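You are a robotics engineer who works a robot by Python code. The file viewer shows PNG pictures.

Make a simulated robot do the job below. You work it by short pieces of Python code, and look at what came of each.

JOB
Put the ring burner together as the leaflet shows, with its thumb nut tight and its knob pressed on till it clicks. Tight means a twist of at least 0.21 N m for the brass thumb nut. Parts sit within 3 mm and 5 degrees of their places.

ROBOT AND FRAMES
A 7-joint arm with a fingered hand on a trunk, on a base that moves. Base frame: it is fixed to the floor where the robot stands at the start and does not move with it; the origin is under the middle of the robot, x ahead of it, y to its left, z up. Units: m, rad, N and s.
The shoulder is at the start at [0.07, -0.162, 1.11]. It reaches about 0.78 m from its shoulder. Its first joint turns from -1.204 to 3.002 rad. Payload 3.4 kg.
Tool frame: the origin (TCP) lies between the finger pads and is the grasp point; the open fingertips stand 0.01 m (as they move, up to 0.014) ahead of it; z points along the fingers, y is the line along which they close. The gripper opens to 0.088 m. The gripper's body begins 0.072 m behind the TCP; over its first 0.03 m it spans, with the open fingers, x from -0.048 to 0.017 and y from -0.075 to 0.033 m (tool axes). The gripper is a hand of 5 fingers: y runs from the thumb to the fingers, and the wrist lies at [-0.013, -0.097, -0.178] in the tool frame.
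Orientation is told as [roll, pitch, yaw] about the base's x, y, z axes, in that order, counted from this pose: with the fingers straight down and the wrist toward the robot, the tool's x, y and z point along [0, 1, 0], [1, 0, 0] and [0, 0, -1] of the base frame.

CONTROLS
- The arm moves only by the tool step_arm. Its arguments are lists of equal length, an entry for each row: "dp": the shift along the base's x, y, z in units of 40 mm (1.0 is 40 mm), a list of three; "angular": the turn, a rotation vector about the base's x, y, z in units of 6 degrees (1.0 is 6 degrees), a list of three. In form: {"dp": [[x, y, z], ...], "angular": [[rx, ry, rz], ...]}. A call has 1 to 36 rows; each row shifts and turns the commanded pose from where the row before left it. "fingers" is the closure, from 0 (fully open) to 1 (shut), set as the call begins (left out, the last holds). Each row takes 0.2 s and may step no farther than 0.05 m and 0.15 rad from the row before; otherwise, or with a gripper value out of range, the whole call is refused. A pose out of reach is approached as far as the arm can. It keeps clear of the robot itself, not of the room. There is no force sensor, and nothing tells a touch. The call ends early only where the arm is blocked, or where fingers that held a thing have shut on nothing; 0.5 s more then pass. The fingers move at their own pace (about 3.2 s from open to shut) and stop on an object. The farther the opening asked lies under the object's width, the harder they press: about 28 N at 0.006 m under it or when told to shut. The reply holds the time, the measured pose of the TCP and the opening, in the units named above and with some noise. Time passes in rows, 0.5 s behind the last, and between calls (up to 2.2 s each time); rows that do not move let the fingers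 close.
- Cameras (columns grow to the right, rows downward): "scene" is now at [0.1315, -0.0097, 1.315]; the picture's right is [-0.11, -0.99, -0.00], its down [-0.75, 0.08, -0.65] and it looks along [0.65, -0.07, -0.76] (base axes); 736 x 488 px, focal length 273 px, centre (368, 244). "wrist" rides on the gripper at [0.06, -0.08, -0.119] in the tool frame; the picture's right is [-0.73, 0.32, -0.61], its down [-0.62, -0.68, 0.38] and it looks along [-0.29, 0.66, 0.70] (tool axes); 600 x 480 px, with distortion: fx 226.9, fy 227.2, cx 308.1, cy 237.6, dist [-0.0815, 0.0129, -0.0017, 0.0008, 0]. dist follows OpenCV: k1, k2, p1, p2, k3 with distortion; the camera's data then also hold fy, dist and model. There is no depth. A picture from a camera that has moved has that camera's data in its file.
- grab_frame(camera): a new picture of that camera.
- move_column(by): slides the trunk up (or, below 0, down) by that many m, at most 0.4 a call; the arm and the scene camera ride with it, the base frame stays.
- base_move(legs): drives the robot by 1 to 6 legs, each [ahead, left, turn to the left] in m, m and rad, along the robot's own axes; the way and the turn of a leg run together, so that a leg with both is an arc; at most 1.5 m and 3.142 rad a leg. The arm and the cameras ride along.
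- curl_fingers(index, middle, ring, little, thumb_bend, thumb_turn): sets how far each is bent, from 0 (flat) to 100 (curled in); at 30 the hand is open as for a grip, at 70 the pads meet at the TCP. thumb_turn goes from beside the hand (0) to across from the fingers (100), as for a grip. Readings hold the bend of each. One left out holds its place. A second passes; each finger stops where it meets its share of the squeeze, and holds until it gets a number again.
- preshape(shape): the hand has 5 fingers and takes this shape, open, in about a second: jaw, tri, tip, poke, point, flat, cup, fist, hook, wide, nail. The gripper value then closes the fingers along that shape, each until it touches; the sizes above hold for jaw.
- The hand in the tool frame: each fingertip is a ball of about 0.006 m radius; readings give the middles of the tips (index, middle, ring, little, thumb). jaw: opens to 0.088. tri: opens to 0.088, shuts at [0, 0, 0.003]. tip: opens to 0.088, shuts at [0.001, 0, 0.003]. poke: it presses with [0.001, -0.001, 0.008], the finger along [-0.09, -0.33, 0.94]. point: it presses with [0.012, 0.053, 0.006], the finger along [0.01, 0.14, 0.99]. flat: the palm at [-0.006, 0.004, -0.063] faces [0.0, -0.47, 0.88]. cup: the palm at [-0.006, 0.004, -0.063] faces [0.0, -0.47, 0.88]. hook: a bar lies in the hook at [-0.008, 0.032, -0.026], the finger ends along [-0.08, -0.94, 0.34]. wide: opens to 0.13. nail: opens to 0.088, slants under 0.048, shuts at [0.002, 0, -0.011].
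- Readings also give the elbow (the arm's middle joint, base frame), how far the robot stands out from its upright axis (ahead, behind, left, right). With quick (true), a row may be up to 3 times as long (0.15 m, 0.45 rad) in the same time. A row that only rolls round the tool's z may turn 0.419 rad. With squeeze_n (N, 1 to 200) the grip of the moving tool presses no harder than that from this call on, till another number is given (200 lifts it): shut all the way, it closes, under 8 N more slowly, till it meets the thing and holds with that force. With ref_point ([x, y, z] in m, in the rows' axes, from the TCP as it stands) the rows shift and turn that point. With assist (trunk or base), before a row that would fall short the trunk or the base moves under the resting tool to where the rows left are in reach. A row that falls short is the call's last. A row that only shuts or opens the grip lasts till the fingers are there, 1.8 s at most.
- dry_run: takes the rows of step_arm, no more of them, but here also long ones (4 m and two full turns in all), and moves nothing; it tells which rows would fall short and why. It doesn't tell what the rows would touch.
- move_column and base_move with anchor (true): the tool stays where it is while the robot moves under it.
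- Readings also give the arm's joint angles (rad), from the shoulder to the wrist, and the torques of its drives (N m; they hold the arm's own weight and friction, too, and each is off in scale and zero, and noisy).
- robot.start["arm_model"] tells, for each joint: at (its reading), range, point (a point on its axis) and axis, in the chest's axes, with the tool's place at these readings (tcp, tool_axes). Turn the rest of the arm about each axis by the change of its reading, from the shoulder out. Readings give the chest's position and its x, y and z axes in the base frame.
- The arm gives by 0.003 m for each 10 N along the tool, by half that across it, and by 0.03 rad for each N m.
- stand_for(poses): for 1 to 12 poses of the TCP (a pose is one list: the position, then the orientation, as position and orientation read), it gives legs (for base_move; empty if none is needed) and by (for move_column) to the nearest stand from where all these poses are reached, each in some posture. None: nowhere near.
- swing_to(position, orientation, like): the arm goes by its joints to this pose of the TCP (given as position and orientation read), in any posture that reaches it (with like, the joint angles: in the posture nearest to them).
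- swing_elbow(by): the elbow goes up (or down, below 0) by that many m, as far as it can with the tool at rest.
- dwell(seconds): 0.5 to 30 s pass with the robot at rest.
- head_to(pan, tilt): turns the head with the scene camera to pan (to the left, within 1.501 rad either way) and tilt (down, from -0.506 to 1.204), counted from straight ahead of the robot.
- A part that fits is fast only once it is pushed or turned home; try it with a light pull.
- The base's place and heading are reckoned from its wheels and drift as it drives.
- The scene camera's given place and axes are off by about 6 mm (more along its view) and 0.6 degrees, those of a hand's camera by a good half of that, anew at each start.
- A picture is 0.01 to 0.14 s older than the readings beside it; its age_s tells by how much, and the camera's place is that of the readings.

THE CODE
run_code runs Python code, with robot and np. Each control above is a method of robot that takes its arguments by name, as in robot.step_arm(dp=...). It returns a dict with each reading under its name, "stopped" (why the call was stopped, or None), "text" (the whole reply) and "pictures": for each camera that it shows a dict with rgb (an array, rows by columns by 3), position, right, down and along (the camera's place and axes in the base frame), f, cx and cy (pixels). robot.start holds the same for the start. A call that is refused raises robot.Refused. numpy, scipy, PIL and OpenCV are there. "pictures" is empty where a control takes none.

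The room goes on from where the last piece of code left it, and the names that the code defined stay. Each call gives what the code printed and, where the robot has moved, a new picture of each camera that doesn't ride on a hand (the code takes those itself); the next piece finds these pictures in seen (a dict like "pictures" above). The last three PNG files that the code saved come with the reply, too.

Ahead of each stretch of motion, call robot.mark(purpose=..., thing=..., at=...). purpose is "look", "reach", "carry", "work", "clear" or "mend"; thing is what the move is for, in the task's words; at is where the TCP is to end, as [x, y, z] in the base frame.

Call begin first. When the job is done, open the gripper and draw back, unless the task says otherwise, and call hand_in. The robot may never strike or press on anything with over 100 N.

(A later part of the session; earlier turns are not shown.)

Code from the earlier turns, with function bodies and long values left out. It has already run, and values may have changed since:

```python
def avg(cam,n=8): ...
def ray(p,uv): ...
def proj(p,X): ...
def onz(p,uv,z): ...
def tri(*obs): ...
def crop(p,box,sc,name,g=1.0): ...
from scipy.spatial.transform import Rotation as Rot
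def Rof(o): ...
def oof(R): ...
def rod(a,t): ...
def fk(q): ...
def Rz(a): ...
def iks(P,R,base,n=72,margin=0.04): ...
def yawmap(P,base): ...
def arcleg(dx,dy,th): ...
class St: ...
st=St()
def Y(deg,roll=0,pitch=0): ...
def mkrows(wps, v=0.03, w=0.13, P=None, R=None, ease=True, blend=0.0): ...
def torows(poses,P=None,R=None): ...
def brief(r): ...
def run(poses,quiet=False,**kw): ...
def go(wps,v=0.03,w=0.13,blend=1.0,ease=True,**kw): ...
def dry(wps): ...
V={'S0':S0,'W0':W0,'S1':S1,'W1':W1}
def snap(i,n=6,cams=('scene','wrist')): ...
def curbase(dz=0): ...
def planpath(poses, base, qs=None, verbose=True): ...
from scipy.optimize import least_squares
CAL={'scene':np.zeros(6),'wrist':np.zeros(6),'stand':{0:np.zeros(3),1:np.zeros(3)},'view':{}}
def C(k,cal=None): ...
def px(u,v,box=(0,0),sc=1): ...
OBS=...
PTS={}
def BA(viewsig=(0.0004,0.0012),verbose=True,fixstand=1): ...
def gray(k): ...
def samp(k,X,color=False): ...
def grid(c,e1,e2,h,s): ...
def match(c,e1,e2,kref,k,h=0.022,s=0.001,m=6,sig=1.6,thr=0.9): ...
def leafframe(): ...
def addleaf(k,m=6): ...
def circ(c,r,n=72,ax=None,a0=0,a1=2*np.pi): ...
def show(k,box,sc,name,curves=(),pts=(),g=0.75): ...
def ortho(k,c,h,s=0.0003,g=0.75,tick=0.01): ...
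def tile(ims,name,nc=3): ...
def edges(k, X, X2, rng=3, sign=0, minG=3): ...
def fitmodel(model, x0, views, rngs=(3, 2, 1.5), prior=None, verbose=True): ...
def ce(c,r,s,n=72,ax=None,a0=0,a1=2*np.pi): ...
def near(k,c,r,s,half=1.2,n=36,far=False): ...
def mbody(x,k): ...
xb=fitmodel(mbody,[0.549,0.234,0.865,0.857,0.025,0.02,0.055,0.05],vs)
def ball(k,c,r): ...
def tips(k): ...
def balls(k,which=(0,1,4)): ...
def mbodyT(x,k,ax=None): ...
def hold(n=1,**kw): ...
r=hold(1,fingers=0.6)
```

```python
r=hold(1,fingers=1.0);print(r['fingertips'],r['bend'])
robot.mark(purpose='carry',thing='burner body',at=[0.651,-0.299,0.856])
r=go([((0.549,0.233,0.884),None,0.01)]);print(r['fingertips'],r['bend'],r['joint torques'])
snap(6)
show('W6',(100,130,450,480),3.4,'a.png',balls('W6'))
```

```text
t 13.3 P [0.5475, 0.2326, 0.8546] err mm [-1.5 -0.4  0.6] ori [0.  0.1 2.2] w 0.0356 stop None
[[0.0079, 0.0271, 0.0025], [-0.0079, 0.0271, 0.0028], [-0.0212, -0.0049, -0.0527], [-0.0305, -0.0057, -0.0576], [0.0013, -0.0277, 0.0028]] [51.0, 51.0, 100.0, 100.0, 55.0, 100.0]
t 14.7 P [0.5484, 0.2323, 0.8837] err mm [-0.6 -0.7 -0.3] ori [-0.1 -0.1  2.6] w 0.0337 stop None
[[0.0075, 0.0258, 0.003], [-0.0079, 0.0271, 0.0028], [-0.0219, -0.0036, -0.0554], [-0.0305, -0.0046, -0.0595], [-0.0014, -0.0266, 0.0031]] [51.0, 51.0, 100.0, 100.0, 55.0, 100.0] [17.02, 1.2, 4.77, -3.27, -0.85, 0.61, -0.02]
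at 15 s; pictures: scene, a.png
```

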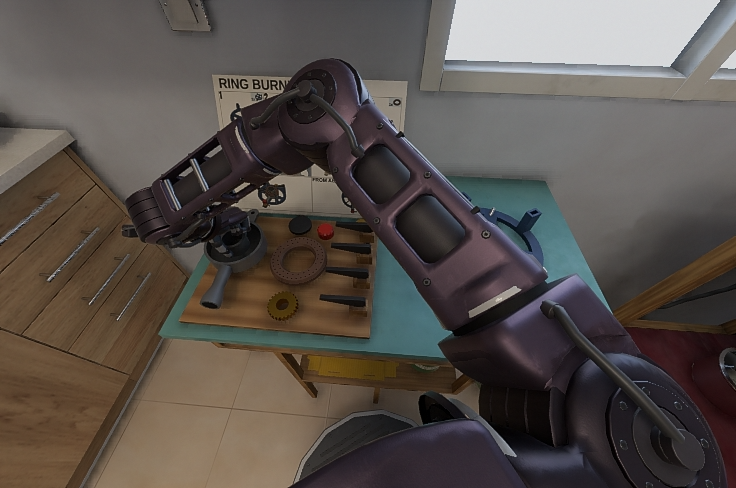

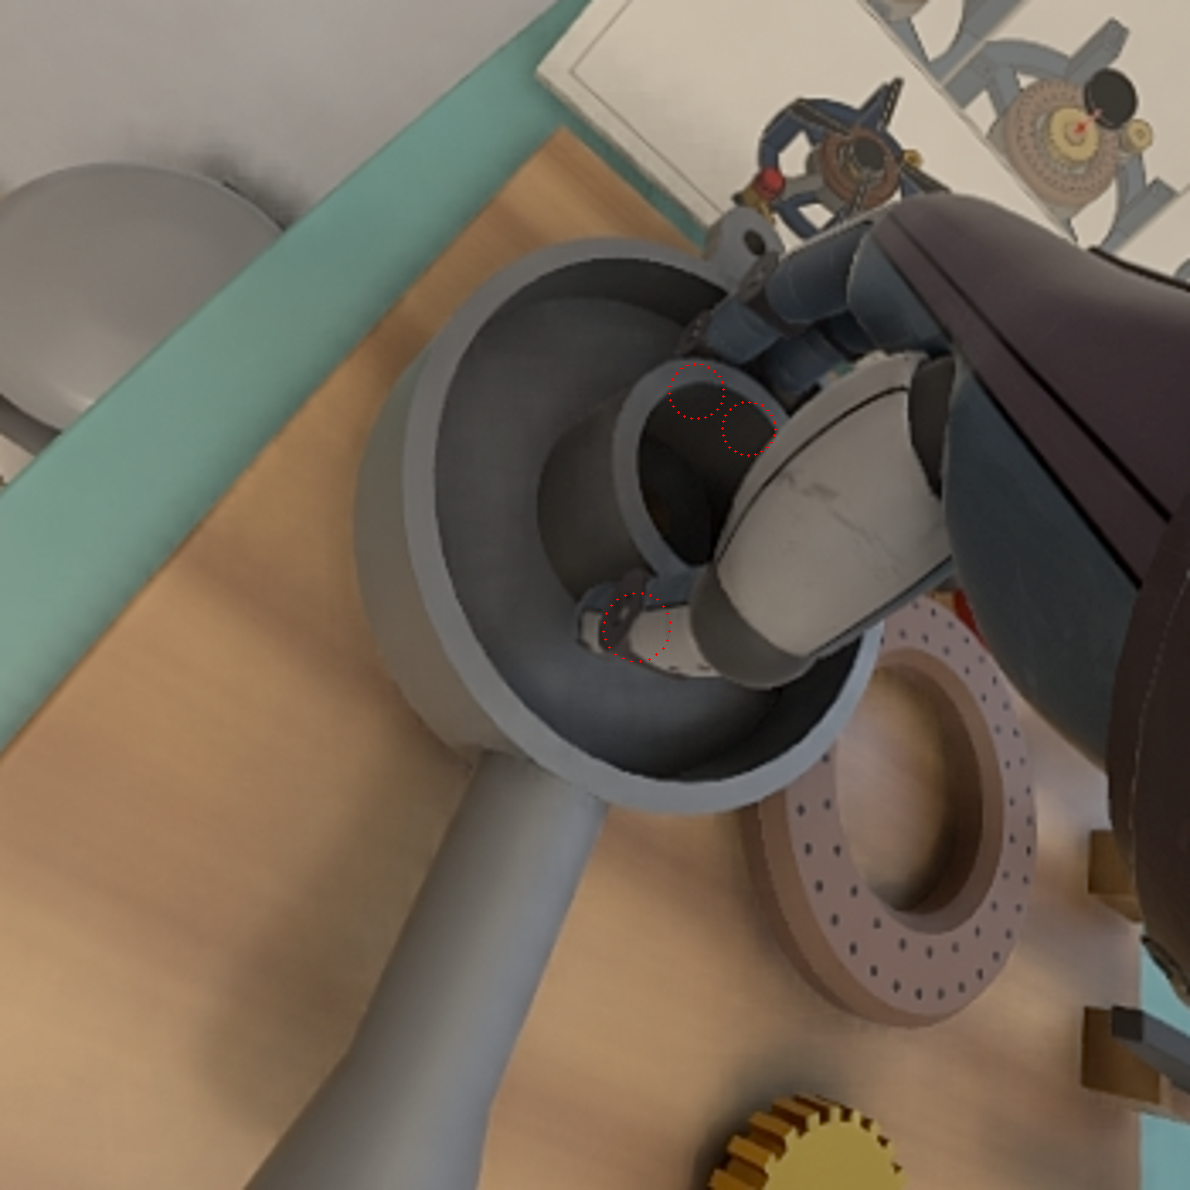

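```python
ps=mkrows([((0.57,0.2,0.97),Y(2)),((0.64,0,0.96),Y(-5)),((0.651,-0.299,0.94),Y(-11.5)),((0.651,-0.299,0.855),Y(-11.5))],P=np.array([0.549,0.233,0.98]),R=Y(2.6))
T={'ring':(0.55,0.107,0.84),'cap':(0.648,0.133,0.84),'crown':(0.444,0.107,0.84),'nut':(0.67,-0.02,0.84),'sup1':(0.47,-0.03,0.88),'sup4':(0.63,-0.03,0.88),'ctr':(0.651,-0.299,0.87),'stud':(0.749,-0.319,0.85),'FL':(0.74,-0.24,0.92),'NL':(0.594,-0.205,0.92),'FR':(0.71,-0.39,0.92),'NR':(0.56,-0.357,0.92),'valve':(0.50,-0.27,0.89)}
for dz in (0.08,0.12,0.16,0.2,0.24):
    pa,b=planpath(ps,curbase(dz),qs=np.array(st.r['joint angles'])); print(dz,b, None if pa is None else (np.round(pa[len(pa)//2][1],2),np.round(pa[-1][1],2),np.round(pa[-1][0],2)))
for dz in (0.12,0.18):
    print(dz)
    for k,v in T.items(): print('%6s'%k,yawmap(v,curbase(dz)))
```

```text
0.08 0.01 (array([ 0.56, -0.31,  1.26]), array([ 0.44, -0.48,  1.18]), array([ 1.39,  1.7 , -2.04,  2.11, -2.7 ,  0.99, -1.38]))
0.12 ('break', 16, array([ 0.648, -0.225,  0.945])) None
0.16 ('break', 21, array([ 0.651, -0.299,  0.869])) None
0.2 ('break', 21, array([ 0.651, -0.299,  0.869])) None
0.24 ('break', 17, array([ 0.649, -0.254,  0.943])) None
0.12
  ring #+..........++####|##################
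   cap .............#####|#############.....
 crown ########++++++++++|##################
   nut .......##++#######|################..
  sup1 ############++....|.....#############
  sup4 #....##...+++#+###|##################
   ctr ##################|###############+..
  stud ......############|##########........
    FL .....#############|############......
    NL ##################|##################
    FR ...+##############|##########........
    NR ##################|##################
 valve #########+++......|...###############
0.18
  ring ............######|##################
   cap ..............####|############......
 crown #######+.+++++++++|##################
   nut ........##########|##############....
  sup1 ###########++....+|##################
  sup4 #....###+++#######|##################
   ctr +#################|#################+
  stud .......###########|########..........
    FL .....+############|############......
    NL ##########+++++++#|##################
    FR ....##############|##########........
    NR ##################|##################
 valve #########++++++###|##################
at 15 s; pictures: none, as the robot has not moved
```

```python
def seq(l): 
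    return mkrows([(p,Y(y)) for p,y in l[1:]],v=0.04,w=0.17,P=np.array(l[0][0]),R=Y(l[0][1]),ease=False)
up=lambda p,z=0.96:(p[0],p[1],z)
tasks={'nut':seq([(T['ctr'],-11),(up(T['ctr']),-11),(up(T['nut']),90),(T['nut'],90),(up(T['nut']),90),(up(T['stud'],0.92),50),(T['stud'],50),(T['stud'],-80)]),
'rc':seq([(up(T['ctr']),0),(up(T['crown']),50),(T['crown'],50),(up(T['cap']),60),(T['cap'],60)]),
'knob':seq([((0.634,0.068,0.845),30),((0.634,0.068,0.97),30),(up(T['valve'],0.97),0),(T['valve'],0)]),
'supA':seq([(T['sup4'],2),(up(T['sup4']),2),(up(T['FR']),33),(up(T['NR']),-56)]),
'supB':seq([(T['sup1'],2),(up(T['sup1']),2),(up(T['FL']),123)]),
'supC':seq([(up(T['sup1']),90),(T['sup1'],182),(up(T['sup1']),182),((0.55,-0.1,0.96),110),(up(T['NL']),33)]),
'supD':seq([(up(T['sup4']),2),(up(T['NL']),-146.5)]),
'supE':seq([(up(T['sup1']),-178),(up(T['FL']),-56.5)])}
for bx,by,bh in [(0.12,-0.12,0.3),(0.12,-0.06,0.3),(0.12,-0.12,0.15),(0.12,-0.06,0.15),(0.12,0,0.15),(0.12,-0.06,0),(0.12,0,0)]:
    for bz in (1.2,1.26,1.32):
        o=[]
        for k,ps in tasks.items():
            pa,b=planpath(ps,(bx,by,bh,bz)); o.append('%s:%s'%(k,b if pa else b[0][:2]+'%d/%d'%(b[1],len(ps))))
        print(bx,by,bh,bz,*o)
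```

```text
0.12 -0.12 0.3 1.2 nut:0.15 rc:0.1 knob:no9/15 supA:0.14 supB:no14/15 supC:0.23 supD:no10/16 supE:no4/13
0.12 -0.12 0.3 1.26 nut:0.25 rc:0.18 knob:no10/15 supA:br19/21 supB:no14/15 supC:0.31 supD:no14/16 supE:no6/13
0.12 -0.12 0.3 1.32 nut:0.37 rc:0.26 knob:0.04 supA:br20/21 supB:no14/15 supC:0.33 supD:0.04 supE:0.04
0.12 -0.06 0.3 1.2 nut:0.2 rc:0.01 knob:no9/15 supA:0.19 supB:no0/15 supC:0.18 supD:no9/16 supE:no4/13
0.12 -0.06 0.3 1.26 nut:0.3 rc:0.09 knob:no10/15 supA:0.09 supB:no0/15 supC:0.27 supD:no12/16 supE:0.0
0.12 -0.06 0.3 1.32 nut:no27/42 rc:0.23 knob:0.09 supA:br20/21 supB:no2/15 supC:0.33 supD:0.04 supE:0.04
0.12 -0.12 0.15 1.2 nut:0.16 rc:0.2 knob:no10/15 supA:br19/21 supB:no13/15 supC:0.24 supD:no11/16 supE:no3/13
0.12 -0.12 0.15 1.26 nut:0.22 rc:0.23 knob:no11/15 supA:br20/21 supB:no13/15 supC:0.28 supD:no12/16 supE:no4/13
0.12 -0.12 0.15 1.32 nut:no15/42 rc:no22/24 knob:0.1 supA:0.04 supB:no13/15 supC:0.28 supD:0.01 supE:no5/13
0.12 -0.06 0.15 1.2 nut:0.19 rc:0.1 knob:no10/15 supA:br20/21 supB:no13/15 supC:0.27 supD:no11/16 supE:no4/13
0.12 -0.06 0.15 1.26 nut:0.3 rc:0.19 knob:no12/15 supA:br20/21 supB:no13/15 supC:0.29 supD:no13/16 supE:0.0
0.12 -0.06 0.15 1.32 nut:no26/42 rc:0.31 knob:0.14 supA:0.09 supB:no13/15 supC:0.3 supD:0.02 supE:0.03
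0.12 0 0.15 1.2 nut:0.25 rc:0.01 knob:0.0 supA:0.32 supB:no0/15 supC:0.23 supD:no10/16 supE:no4/13
0.12 0 0.15 1.26 nut:no26/42 rc:0.1 knob:0.08 supA:0.06 supB:no0/15 supC:0.27 supD:no12/16 supE:0.0
0.12 0 0.15 1.32 nut:no25/42 rc:0.23 knob:0.21 supA:0.18 supB:no12/15 supC:0.29 supD:0.02 supE:0.04
0.12 -0.06 0 1.2 nut:0.2 rc:0.21 knob:no11/15 supA:0.03 supB:no13/15 supC:0.21 supD:no11/16 supE:no3/13
0.12 -0.06 0 1.26 nut:no27/42 rc:0.24 knob:0.06 supA:0.08 supB:no13/15 supC:0.25 supD:no13/16 supE:no4/13
0.12 -0.06 0 1.32 nut:no14/42 rc:no23/24 knob:0.19 supA:0.12 supB:no12/15 supC:0.25 supD:no14/16 supE:no5/13
0.12 0 0 1.2 nut:no26/42 rc:0.11 knob:0.06 supA:0.06 supB:no1/15 supC:0.22 supD:no11/16 supE:no3/13
0.12 0 0 1.26 nut:no25/42 rc:0.19 knob:0.14 supA:0.12 supB:no12/15 supC:0.25 supD:no13/16 supE:-0.0
0.12 0 0 1.32 nut:no15/42 rc:0.32 knob:0.26 supA:0.2 supB:no12/15 supC:0.26 supD:br15/16 supE:0.02
at 15 s; pictures: none, as the robot has not moved
```

```python
def sync(r):
    st.r=r; st.P=np.array(r['position']); st.R=Rof(r['orientation']); brief(r)
r=robot.move_column(by=0.18); sync(r)
r=robot.base_move(legs=[[0.006,0.009,-0.31]]); sync(r); print(r['text'])
st.stand=2; CAL['stand'][2]=np.zeros(3)
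dry([((0.63,-0.05,1.0),Y(-12)),((0.62,-0.299,0.96),Y(-11.5)),((0.651,-0.299,0.93),Y(-11.5)),((0.651,-0.299,0.855),Y(-11.5))])
snap(7)
show('W7',(0,0,600,480),2.2,'a.png')
```

```text
t 17.6 P [0.5482, 0.2322, 1.0624] err mm [0. 0. 0.] ori [-0.1 -0.1  2.6] w 0.034 stop None
t 19.2 P [0.6385, 0.0942, 1.0636] err mm [0. 0. 0.] ori [ -0.1  -0.1 -15.2] w 0.034 stop None
clock: 19.2
position: [0.6385, 0.0942, 1.0636]
orientation: [-0.002, -0.001, -0.266]
grip_width: 0.034
shape: tri
bend: [52.0, 51.0, 100.0, 100.0, 55.0, 100.0]
fingertips: [[0.007, 0.0263, 0.0034], [-0.0068, 0.0268, 0.0034], [-0.0219, -0.0036, -0.0554], [-0.0305, -0.0046, -0.0595], [0.0002, -0.0275, 0.0026]]
joint angles: [1.843, -0.023, -2.138, 1.431, -1.817, 1.328, -1.056]
joint torques: [16.51, 0.31, 4.58, -3.78, -0.88, 0.59, -0.01]
elbow: [0.5139, -0.125, 1.3574]
trunk travel left (down, up): [-0.776, 0.164]
robot x, y, heading: [0.1207, -0.1142, 0.305]
stands out: [0.603, 0.261, 0.261, 0.261]
chest position: [0.123, -0.1132, 1.2902]
chest axes: [[0.9541, 0.2994, -0.002], [-0.2994, 0.9541, 0.0003], [0.002, 0.0003, 1.0]]
head pan, tilt: [-0.497, 0.901]
every row is in reach
fingertips at the last pose, as now bent (base frame): [[0.678, -0.297, 0.852], [0.676, -0.311, 0.852], [0.642, -0.32, 0.91], [0.641, -0.328, 0.914], [0.624, -0.293, 0.852]]
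at 19 s; pictures: scene, a.png
```

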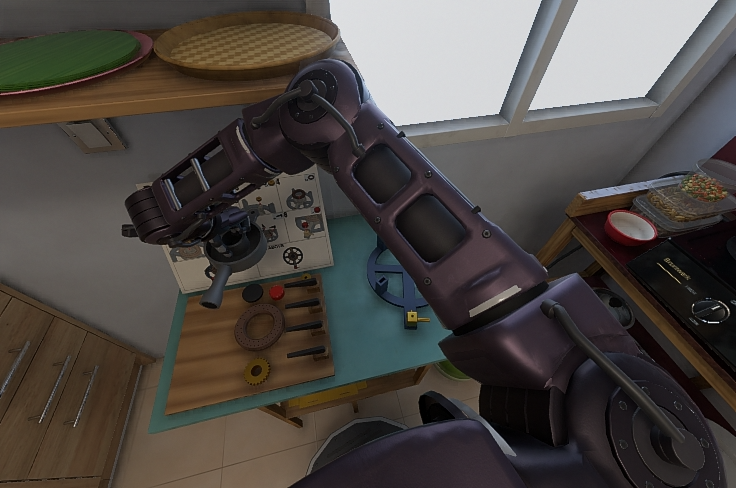

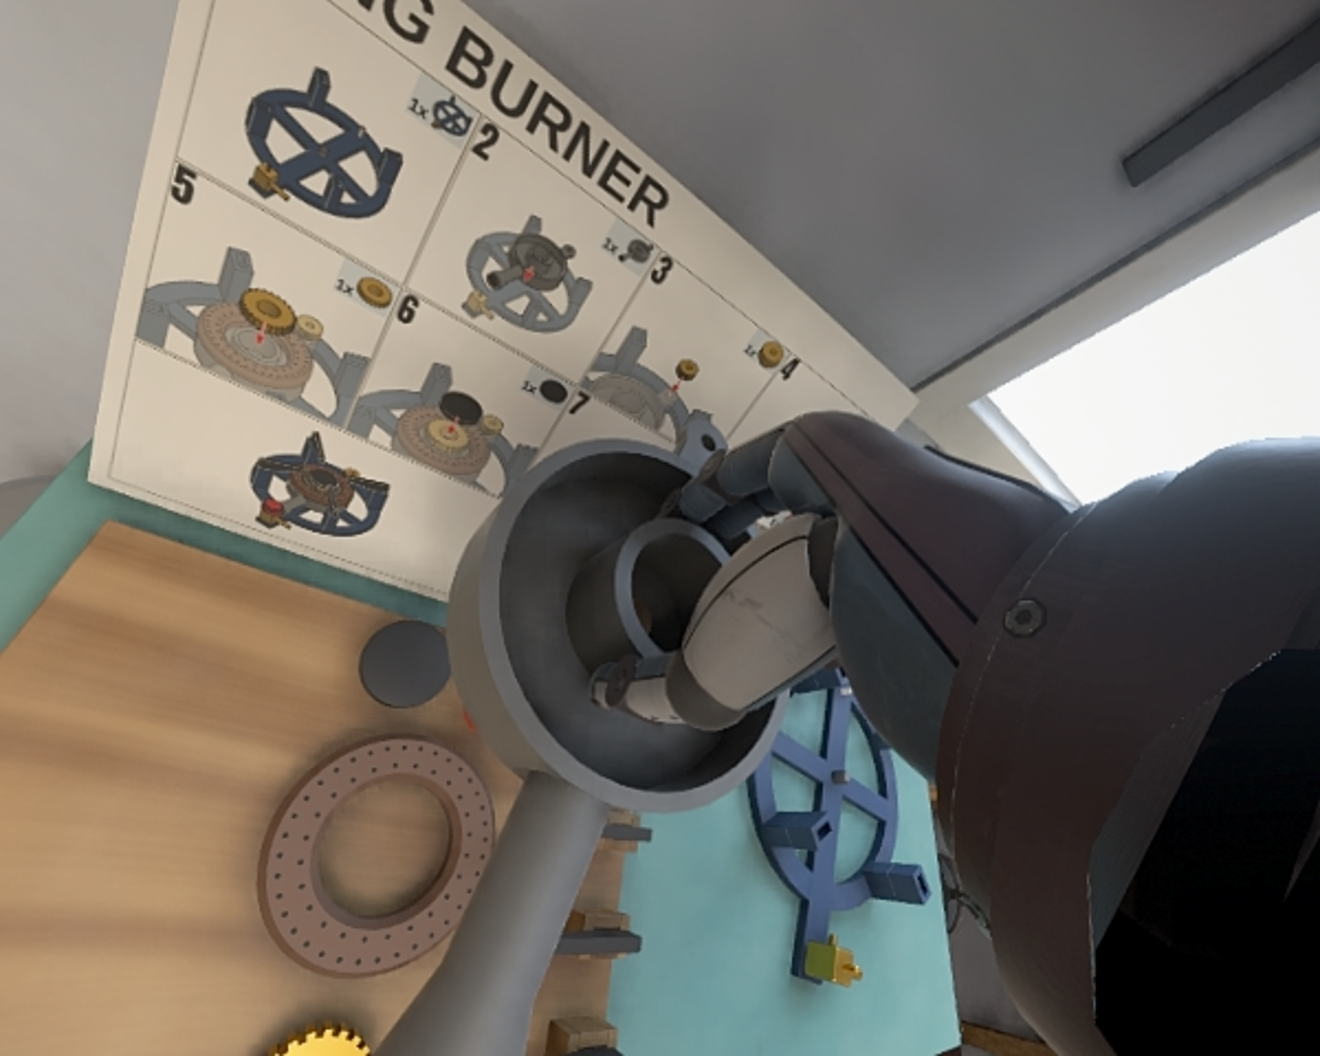

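```python
r=go([((0.66,-0.16,0.985),Y(-12))]); snap(8)
show('W8',(0,0,600,480),2.2,'a.png')
r=go([((0.652,-0.29,0.955),Y(-11.5)),((0.651,-0.299,0.935),Y(-11.5))]); snap(9); print(r['joint angles'],r['elbow'])
show('W9',(0,0,600,480),2.2,'b.png')
show('S8',(200,180,500,400),4,'c.png')
```

```text
t 22.4 P [0.6599, -0.1604, 0.9849] err mm [-0.1 -0.4 -0.1] ori [ -0.1   0.2 -12.4] w 0.034 stop None
t 24.1 P [0.6499, -0.2983, 0.9337] err mm [-1.1  0.7 -1.3] ori [  0.   -0.1 -11.8] w 0.034 stop None
[1.459, 1.218, -2.114, 1.984, -2.676, 1.023, -1.333] [0.4423, -0.4767, 1.2614]
at 24 s; pictures: scene, a.png, b.png, c.png
```

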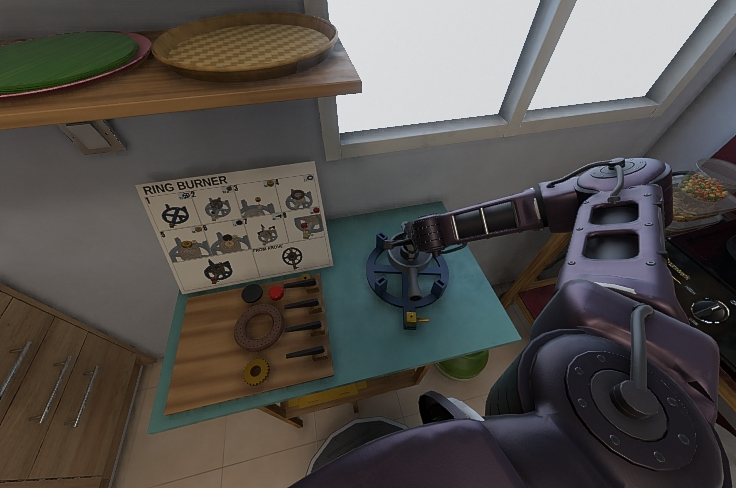

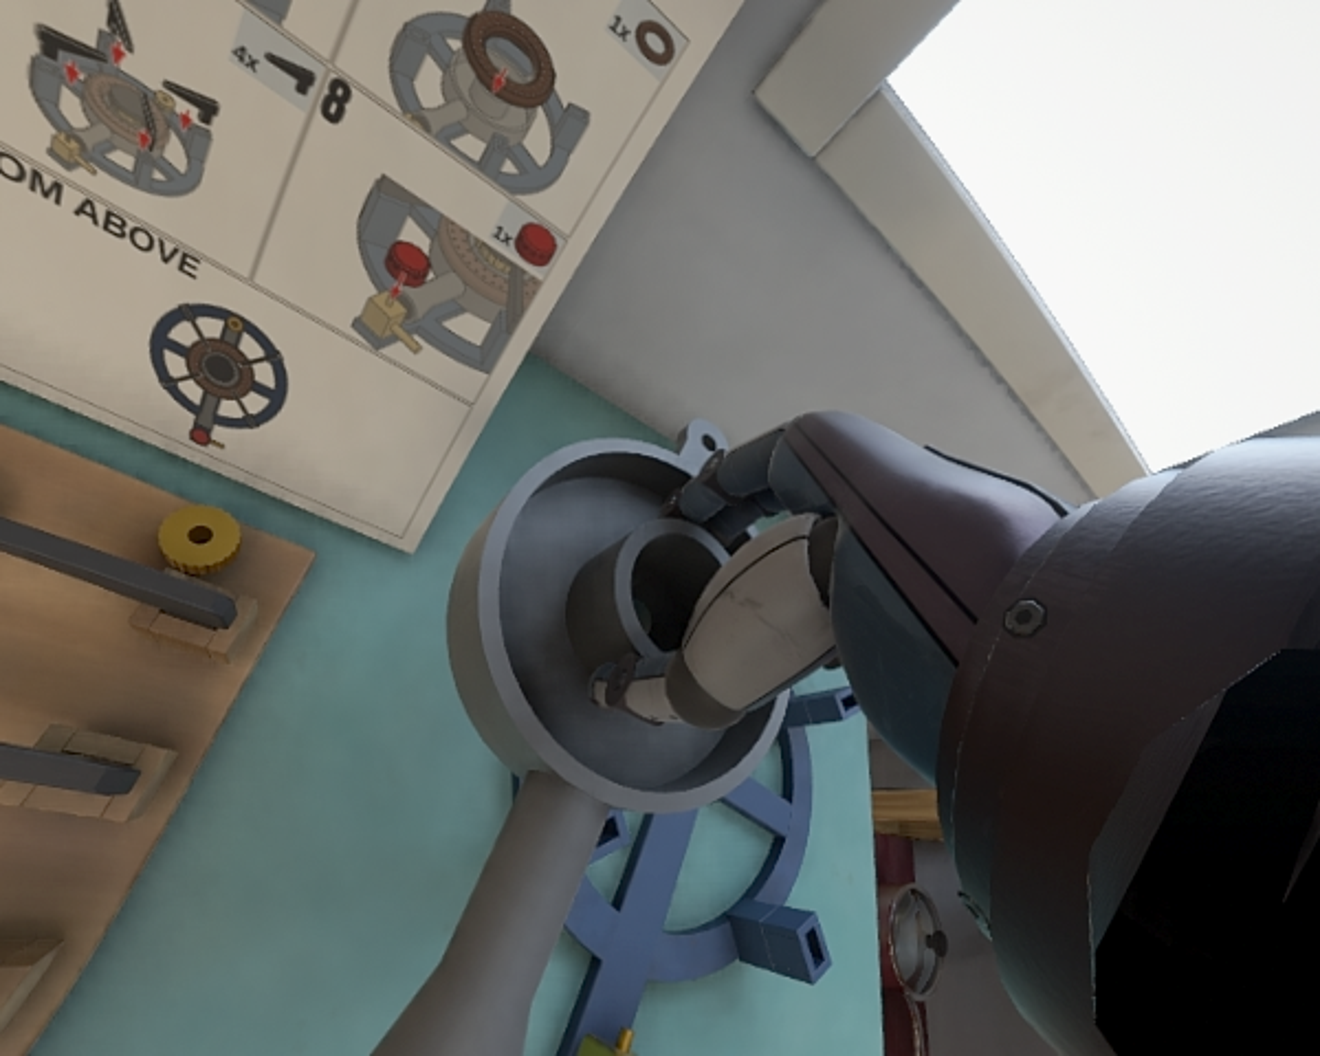

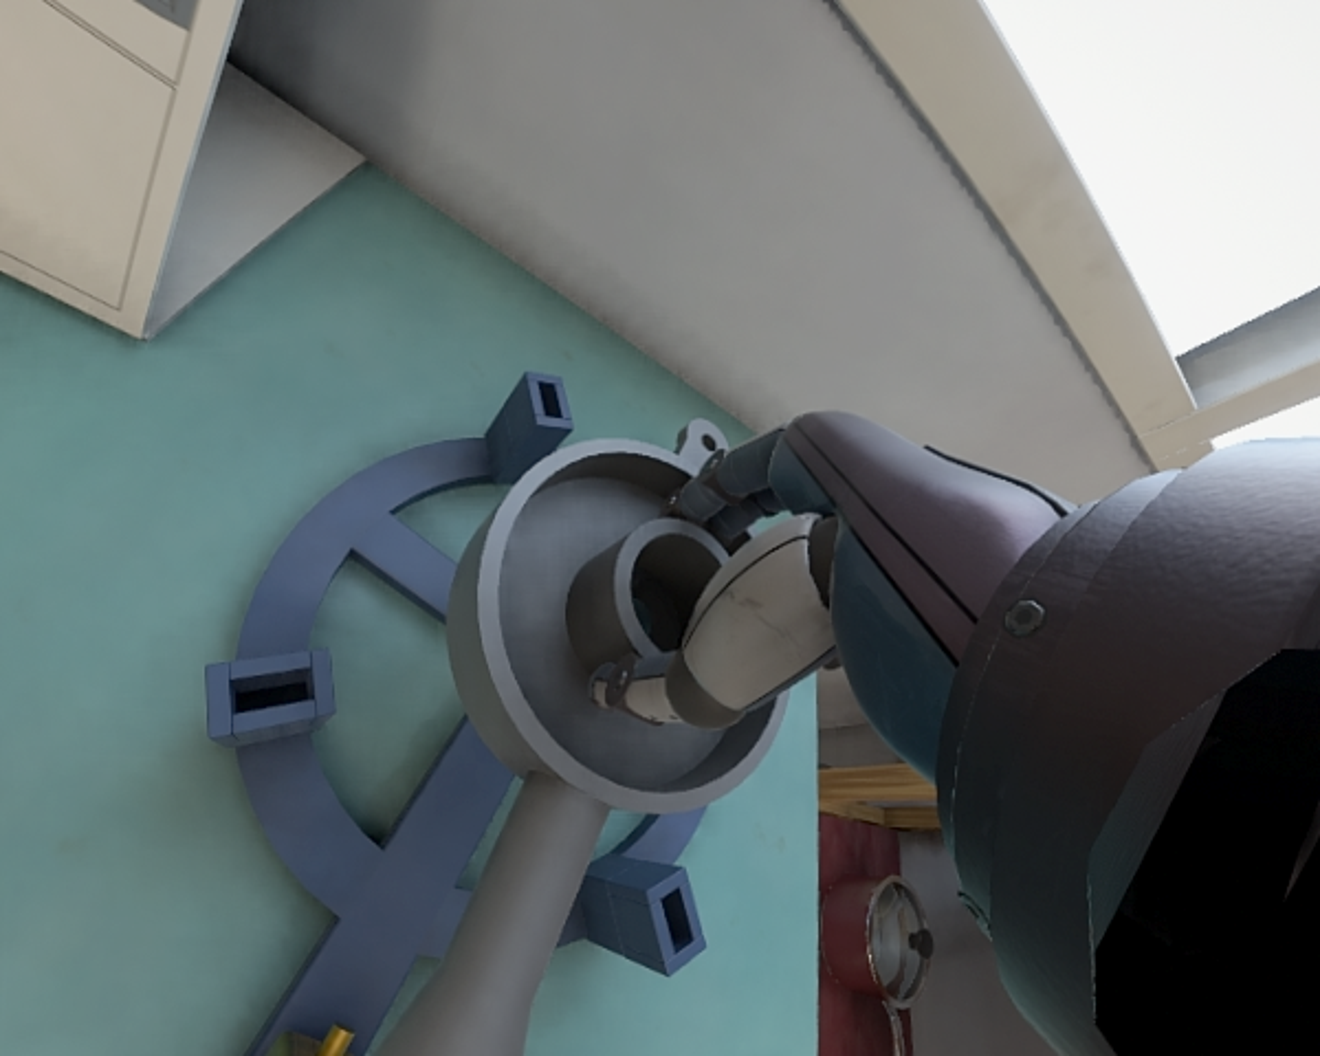

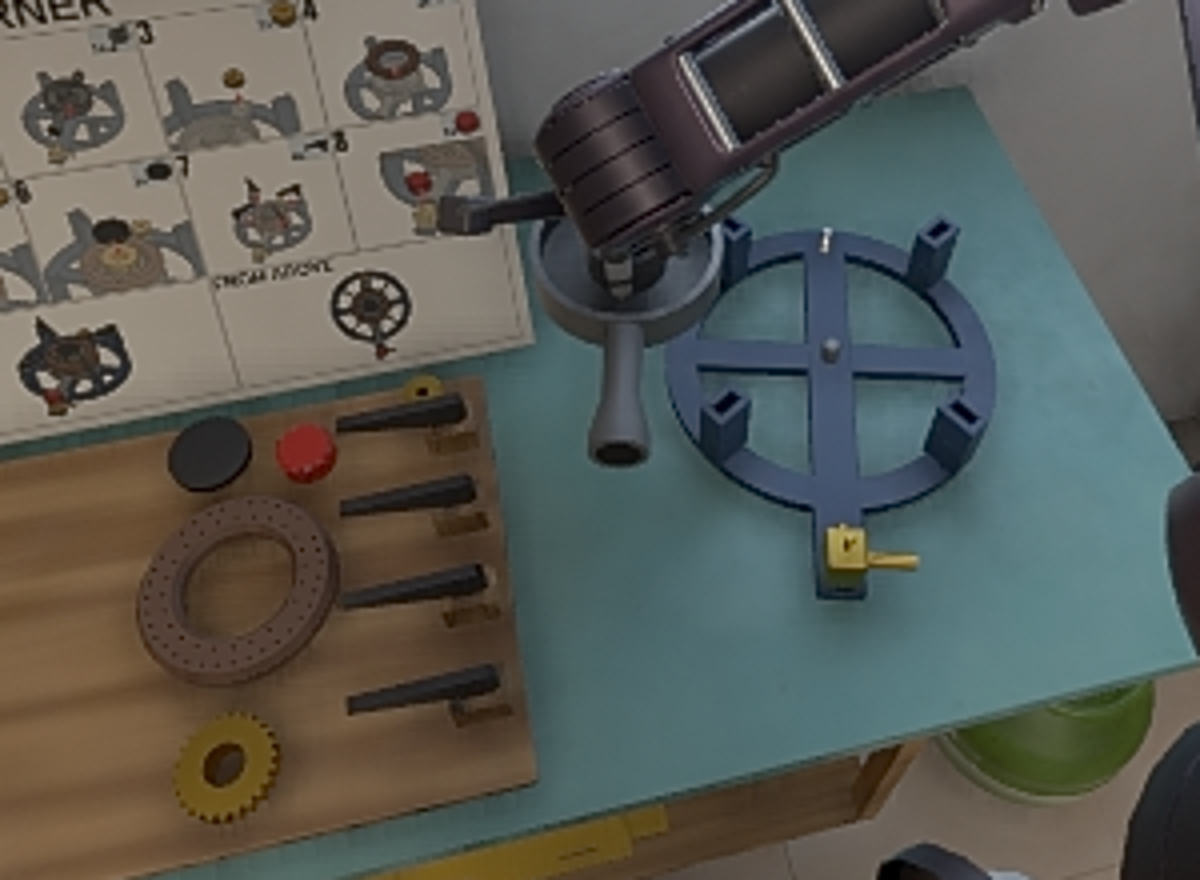

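```python
def ob(n,k,uv): OBS.setdefault(n,{})[k]=uv
b8=((200,180),4)
ob('trayFL','W7',px(107,521,sc=2.2));ob('leafBL','W7',px(89,481,sc=2.2));ob('leafTR','W7',px(918,399,sc=2.2))
ob('trayFR','W8',px(315,551,sc=2.2));ob('trayFR','S8',px(482,377,*b8));ob('trayFR','S1',px(1357,124,(170,205),6.5))
ob('leafBR','W8',px(411,553,sc=2.2));ob('leafBR','W9',px(144,338,sc=2.2));ob('leafBR','S8',px(535,343,*b8));ob('leafBR','S1',px(1336,1060,(205,68),7));ob('leafBR','W1',px(608,231,(270,300),6))
ob('trayNR','S8',px(537,780,*b8))
ob('postNL','W9',px(272,697,sc=2.2));ob('postNL','S8',px(727,402,*b8));ob('postNL','W7',px(823,829,sc=2.2))
ob('postFL','W9',px(549,399,sc=2.2))
ob('postNR','W9',px(677,920,sc=2.2));ob('postNR','S8',px(963,413,*b8));ob('postNR','W8',px(812,945,sc=2.2));ob('postNR','W7',px(921,884,sc=2.2));ob('postNR','S0',px(1248,303,(190,140),4))
ob('postFR','S8',px(939,229,*b8));ob('postFR','S0',px(1207,146,(190,140),4));ob('postFR','W1',px(1021,860,(270,300),6))
ob('pin','S8',px(831,346,*b8));ob('pin','W7',px(846,779,sc=2.2))
CAL['stand'][2]=np.zeros(3)
BA(viewsig=(0.001,0.002),fixstand=2,verbose=False)
for k in ['W5','W6','W7','W8','S8','S9']: print(k,addleaf(k,m=9))
BA(viewsig=(0.001,0.002),fixstand=2)
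for n in OBS:
    if n[0]!='_':print(n,PTS[n])
```

```text
W5 13
W6 15
W7 17
W8 5
S8 30
S9 30
scene [-3.7096  2.3912 -4.4238  1.9878 -3.6152 -7.9847] [2.1978 2.5578 2.4734 2.5685 2.5489 2.6341] 
wrist [-0.7269  1.849  -0.623  -3.8965  5.651   2.7519] [2.2496 2.0221 2.3047 2.2484 1.8786 2.5575] {0: array([ 0.0019, -0.0021,  0.0033]), 1: array([ 0.0016,  0.0003, -0.0043]), 2: array([0., 0., 0.])}
S0 29 rms 0.2 [-0.2 -0.   0.1 -0.4 -0.5 -0.3]
S1 42 rms 0.14 [-0.2  0.1 -0.  -0.   0.3  0. ]
S8 37 rms 0.14 [-0.   0.1  0.   0.4 -0.  -0.1]
S9 30 rms 0.03 [ 0.2 -0.  -0.3  0.2 -0.  -0.2]
W0 34 rms 0.14 [ 0.2  0.1 -0.2 -0.5  0.7 -0.1]
W1 15 rms 0.24 [ 0.5  0.6  0.  -0.4  0.9  0.4]
W2 29 rms 0.12 [ 0.3 -0.   0.8 -0.2  0.3  1.2]
W3 18 rms 0.04 [-0.  -0.6  1.6 -1.  -0.8 -0.6]
W4 17 rms 0.09 [-1.1  0.4 -0.6  0.4 -1.9 -0.5]
W5 13 rms 0.04 [-0.6 -0.2 -0.2  0.4 -0.1  0.5]
W6 15 rms 0.05 [ 0.1  0.6 -0.9  0.1  0.4 -0. ]
W7 23 rms 0.18 [ 1.2 -0.5 -0.2  0.8  1.8  0.6]
W8 8 rms 0.31 [ 0.1  0.3  0.1 -0.   0.7 -0.4]
W9 4 rms 0.24 [-0.8 -0.5 -0.5 -0.2 -1.1 -0.5]
trayNL [0.4    0.2952 0.8213]
trayFL [0.6769 0.3052 0.8225]
trayNR [ 0.4121 -0.0636  0.8222]
tabNL [0.3739 0.3262 0.8115]
lug [0.6532 0.2355 0.8316]
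leafTL [0.844  0.3313 1.0792]
leafTR [ 0.8645 -0.0871  1.0786]
leafBL [0.6952 0.3255 0.8191]
pin [ 0.655  -0.3028  0.8407]
postNL [ 0.5997 -0.2125  0.8811]
postFL [ 0.7477 -0.2459  0.8832]
trayFR [ 0.6923 -0.0524  0.8196]
leafBR [ 0.7143 -0.0943  0.8186]
postNR [ 0.5662 -0.3627  0.8788]
postFR [ 0.7151 -0.3979  0.8811]
at 24 s; pictures: none, as the robot has not moved
```

```python
def le(a,b,out,s=0,n=10,trim=0.12):
    t=np.linspace(trim,1-trim,n)[:,None];X=np.array(a)*(1-t)+np.array(b)*t;return (X,X+0.001*np.array(out),s)
def rect(c,R,hx,hy,s=0,n=6,trim=0.2):
    ex,ey=R[:,0],R[:,1];c=np.array(c)
    return [le(c+sx*hx*ex-hy*ey,c+sx*hx*ex+hy*ey,sx*ex,s,n,trim) for sx in(1,-1)]+[le(c+sy*hy*ey-hx*ex,c+sy*hy*ey+hx*ex,sy*ey,s,n,trim) for sy in(1,-1)]
TE=[-0.3,1,-0.6]
def mstand(x,k):
    cx,cy,yw,zt,Ro,Ri,hw,hc,Rp,hp,sx,sy,ox,oy=x[:14];c=np.array([cx,cy,zt]);R=Rz(yw);ex,ey=R[:,0],R[:,1];m=[]
    for i in range(8):
        a=yw+i*np.pi/4
        m.append(ce(c,Ro,0,14,None,a+0.16,a+np.pi/4-0.12));m.append(ce(c,Ri,0,12,None,a+0.19,a+np.pi/4-0.15))
    for s1 in(1,-1):
        for s2 in(1,-1):
            m.append(le(c+s1*hc*ex+s2*hw*ey,c+s1*Ri*ex+s2*hw*ey,s2*ey));m.append(le(c+s1*hc*ex+s2*hw*ey,c+s1*hc*ex+s2*Ri*ey,s1*ex))
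    # keep only silhouettes (edges whose side wall is hidden)
    cp=V[k]['position'];mm=[]
    for j,(X,X2,s) in enumerate(m):
        if j<16 and j%2: X2=2*X-X2
        key=(k,j)
        if key not in VIS: VIS[key]=((X2-X)*(cp-X)).sum(1)<0
        v=VIS[key]
        if v.sum()>=3: mm.append((X[v],X2[v],TE))
    for i in range(4):
        Rr=Rz(yw+np.pi/4+i*np.pi/2);pc=c+Rr[:,0]*Rp+[0,0,hp]
        mm+=rect(pc,Rr,sx,sy,1)+rect(pc,Rr,ox,oy,0)
    return mm
VIS={}
def fitjoint(model,x0,views,prior,rngs=(3,2,1.5),vs=(0.001,0.002),usepts=True,verbose=True):
    x=np.r_[x0,np.ravel([CAL['view'].get(k,np.zeros(6)) for k in views])];n=len(x0);x00=np.array(x0,float)
    po={k:[(PTS[nm],OBS[nm][k]) for nm in OBS if k in OBS[nm] and len(OBS[nm])>2 and usepts] for k in views}
    po={k:(np.array([a for a,b in v]),np.array([b for a,b in v])) for k,v in po.items() if v}
    def setv(x):
        for i,k in enumerate(views): CAL['view'][k]=x[n+6*i:n+6*i+6]
    for rng in rngs:
        setv(x);E={}
        for k in views:
            e=[edges(k,a,b,rng,s) for a,b,s in model(x[:n],k)];E[k]=[np.concatenate([q[i] for q in e]) for i in range(3)]
        cache={}
        def fr(x,k):
            key=(k,x[:n].tobytes())
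            if key not in cache: cache[key]=np.vstack([m[0] for m in model(x[:n],k)])
            return ((proj(C(k),cache[key])-E[k][0])*E[k][1]).sum(1)[E[k][2]]
        def f(x):
            setv(x);s=0.25*rng/1.5;a=np.concatenate([fr(x,k) for k in views])/s
            return np.concatenate([np.sign(a)*np.sqrt(np.log1p(a*a))*0.7,(x[:n]-x00)/prior,(x[n:].reshape(-1,6)/np.repeat(vs,3)).ravel()]+[((proj(C(k),a)-b)/1.0).ravel() for k,(a,b) in po.items()])
        x=least_squares(f,x,x_scale=0.001,method='lm',xtol=1e-6,ftol=1e-5).x
    setv(x)
    if verbose:
        for k in views: print(k,int((np.abs(fr(x,k))<0.6).sum()),round(float(np.median(np.abs(fr(x,k)))),2),np.round(CAL['view'][k]*1000,1))
    return x[:n]
xs0=[0.657,-0.3048,np.radians(-12.8),0.822,0.12,0.097,0.016,0.012,0.1085,0.059,0.010,0.0047,0.016,0.0105]
xs=fitjoint(mstand,xs0,['S0','W1','S8','W7','W8','W9'],np.r_[.01,.01,.05,[.005]*11],rngs=(2.5,1.5,1.2));print(xs,np.degrees(xs[2]))
show('W9',(70,140,370,480),3.6,'a.png',[np.vstack([m[0] for m in mstand(xs,'W9')])])
show('S8',(355,225,460,335),10,'b.png',[np.vstack([m[0] for m in mstand(xs,'S8')])])
```

```text
S0 269 0.17 [-0.2  0.3  0.3  0.  -0.6 -0.4]
W1 217 0.19 [ 0.3  0.3  0.4  0.2  0.5 -0.7]
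S8 246 0.17 [-0.3 -0.2  0.5  0.1  0.  -0. ]
W7 193 0.19 [ 1.1 -0.3 -0.2  1.7  2.5 -0. ]
W8 168 0.1 [-0.2  0.1  0.3  0.   1.5 -0.1]
W9 213 0.16 [-0.3  0.1 -0.9 -0.1 -0.5 -0.3]
[ 0.6578 -0.3042 -0.2294  0.8251  0.1201  0.0978  0.0154  0.0112  0.1081
  0.0562  0.0095  0.0045  0.0145  0.0093] -13.143598012066063
at 24 s; pictures: a.png, b.png
```

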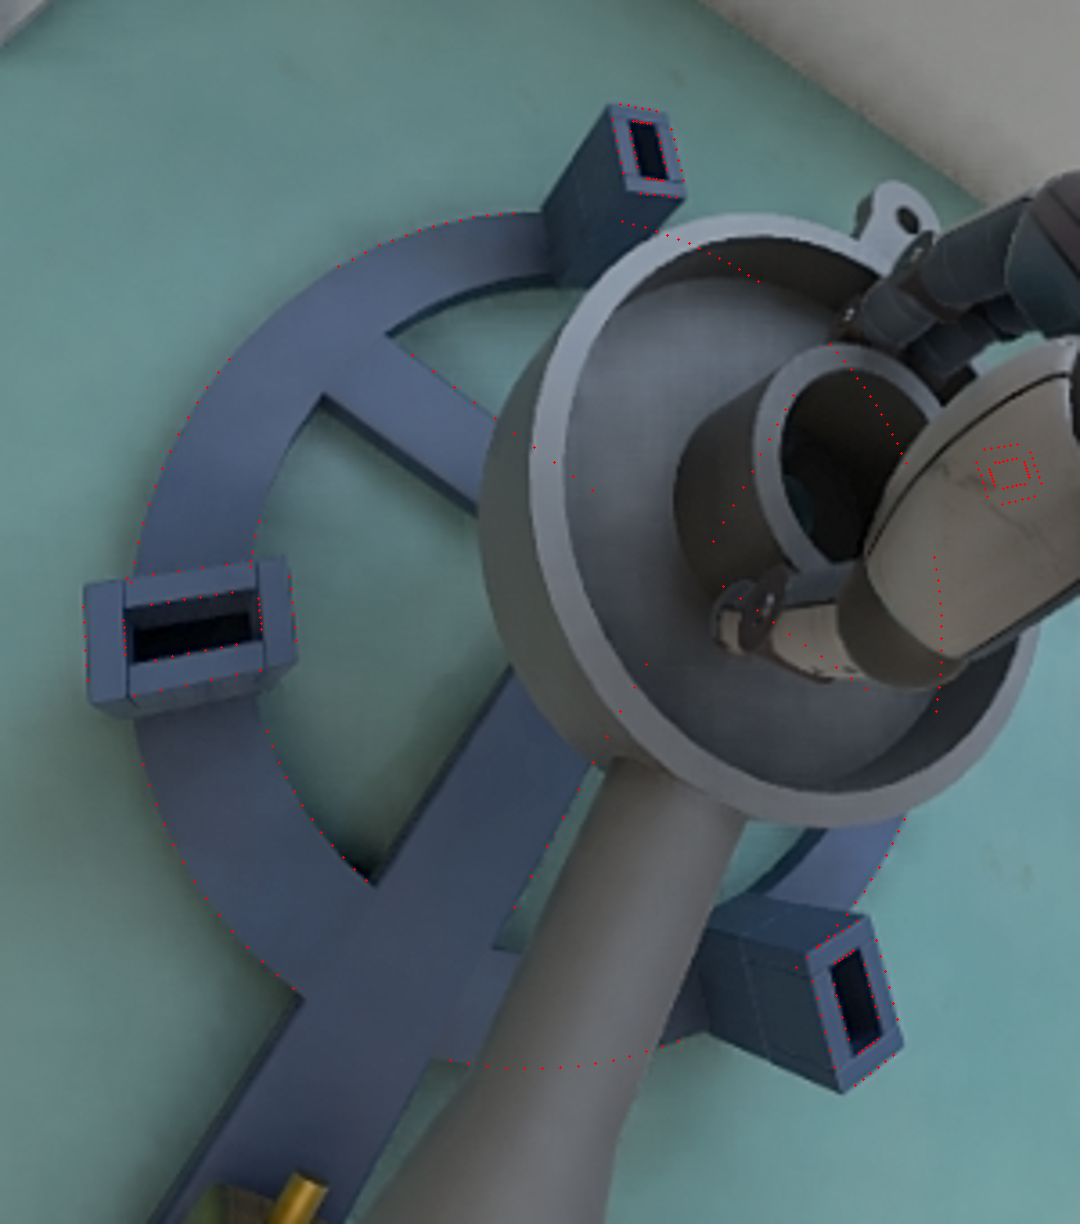

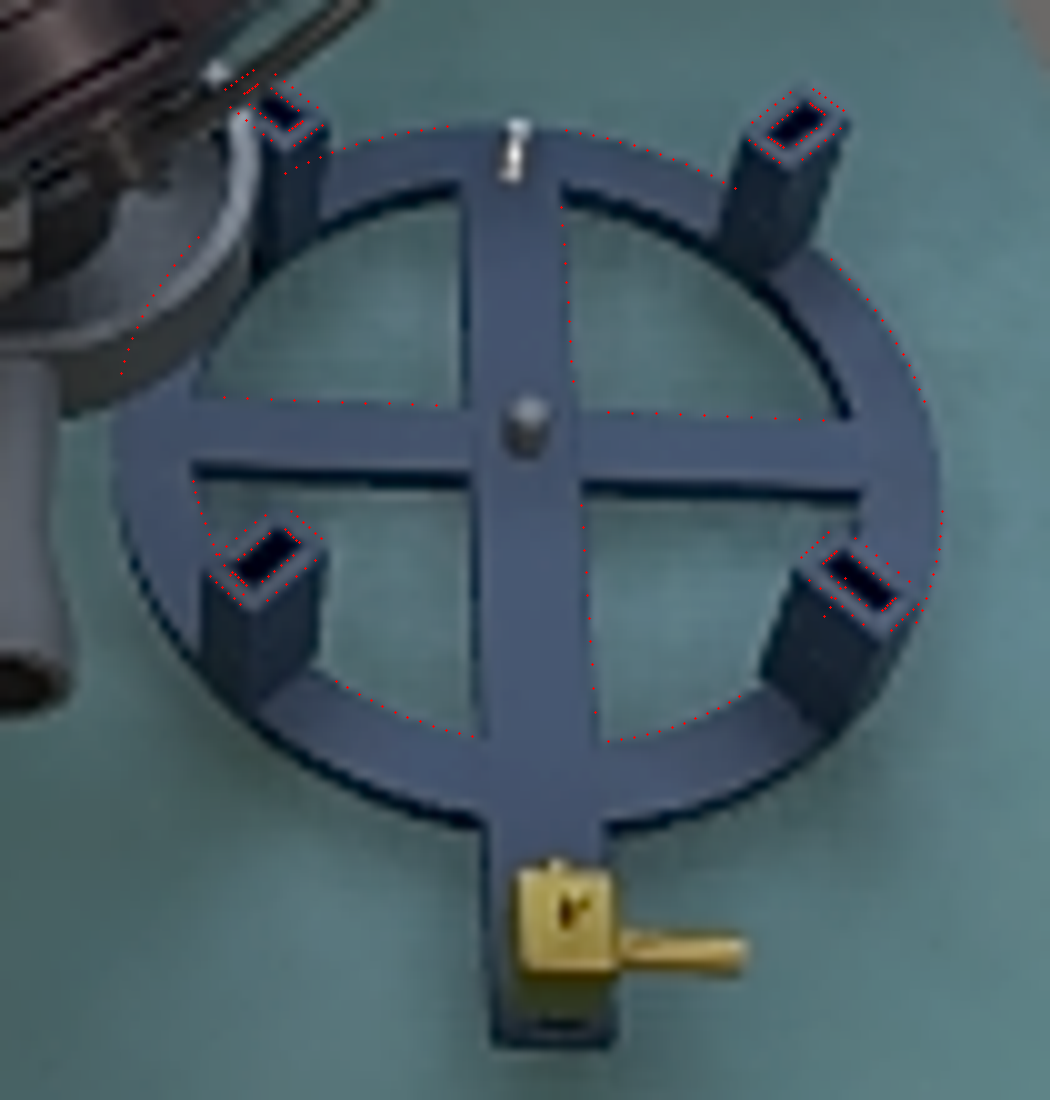

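```python
def mbody(x,k): return [ce([x[0],x[1],x[2]],x[4],-1),ce([x[0],x[1],x[2]],x[5],1),near(k,np.array([x[0],x[1],x[3]]),x[6],-1),ce([x[0],x[1],x[3]],x[7],1),ce([x[8],x[9],x[10]],x[11],1,24)]
xb=fitmodel(mbody,[0.552,0.231,0.864,0.854,0.025,0.0197,0.058,0.0528,0.6532,0.2355,0.8316,0.004],['S0','S1','W0','W1','W2','W3','W4'],rngs=(1.6,1.5,1.2));print(xb,np.hypot(*(xb[8:10]-xb[:2])),xb[2]-xb[10])
print('stud',tri((C('S8'),px(519,126,(355,225),10)),(C('S0'),px(1074,160,(190,140),4)),(C('W1'),px(908,637,(270,300),6))))
LUGR=np.hypot(*(xb[8:10]-xb[:2]))
def mheld(x,k):
    R=Rot.from_euler('xyz',x[3:6]).as_matrix();c=np.array(x[:3]);z=R[:,2];dz=xb[2]-xb[3]
    return [ce(c,xb[4],-1,ax=R),ce(c,xb[5],1,ax=R),ce(c-dz*z,xb[7],1,120,ax=R),ce(c-dz*z,xb[6],0,120,ax=R),ce(c-(xb[2]-xb[10])*z+LUGR*R[:,0],xb[11],1,36,ax=R)]
def heldpose(k,x0):
    x=fitmodel(mheld,x0,[k],rngs=(4,3,2,1.2));R=Rot.from_euler('xyz',x[3:6]).as_matrix()
    print('top',x[:3],'rpy',np.degrees(x[3:]),'bottom',x[:3]-0.042*R[:,2],'lug',x[:3]-0.042*R[:,2]+LUGR*R[:,0]);return x
xh=heldpose('W9',np.r_[st.P+[0.001,0,0.009],0,-0.02,np.radians(-11)])
show('W9',(190,170,400,400),5,'a.png',[m[0] for m in mheld(xh,'W9')])
show('S9',(355,215,460,335),9,'b.png',[m[0] for m in mheld(xh,'W9')])
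```

```text
{'S0': (259, 0.01), 'S1': (274, 0.01), 'W0': (276, 0.01), 'W1': (270, 0.2), 'W2': (272, 0.18), 'W3': (214, 0.03), 'W4': (221, 0.21)}
[0.5524 0.2316 0.864  0.854  0.025  0.0197 0.0579 0.0528 0.6527 0.2354
 0.8316 0.0042] 0.10037259154384526 0.032398680993055984
stud (array([ 0.7586, -0.3292,  0.8437]), [array([0.2, 0.1]), array([-0.2, -0.2]), array([-0.2,  0. ])])
{'W9': (301, 0.18)}
top [ 0.6499 -0.2976  0.9454] rpy [  0.2451  -1.2693 -10.2018] bottom [ 0.6508 -0.2976  0.9034] lug [ 0.7496 -0.3154  0.9056]
at 24 s; pictures: a.png, b.png
```

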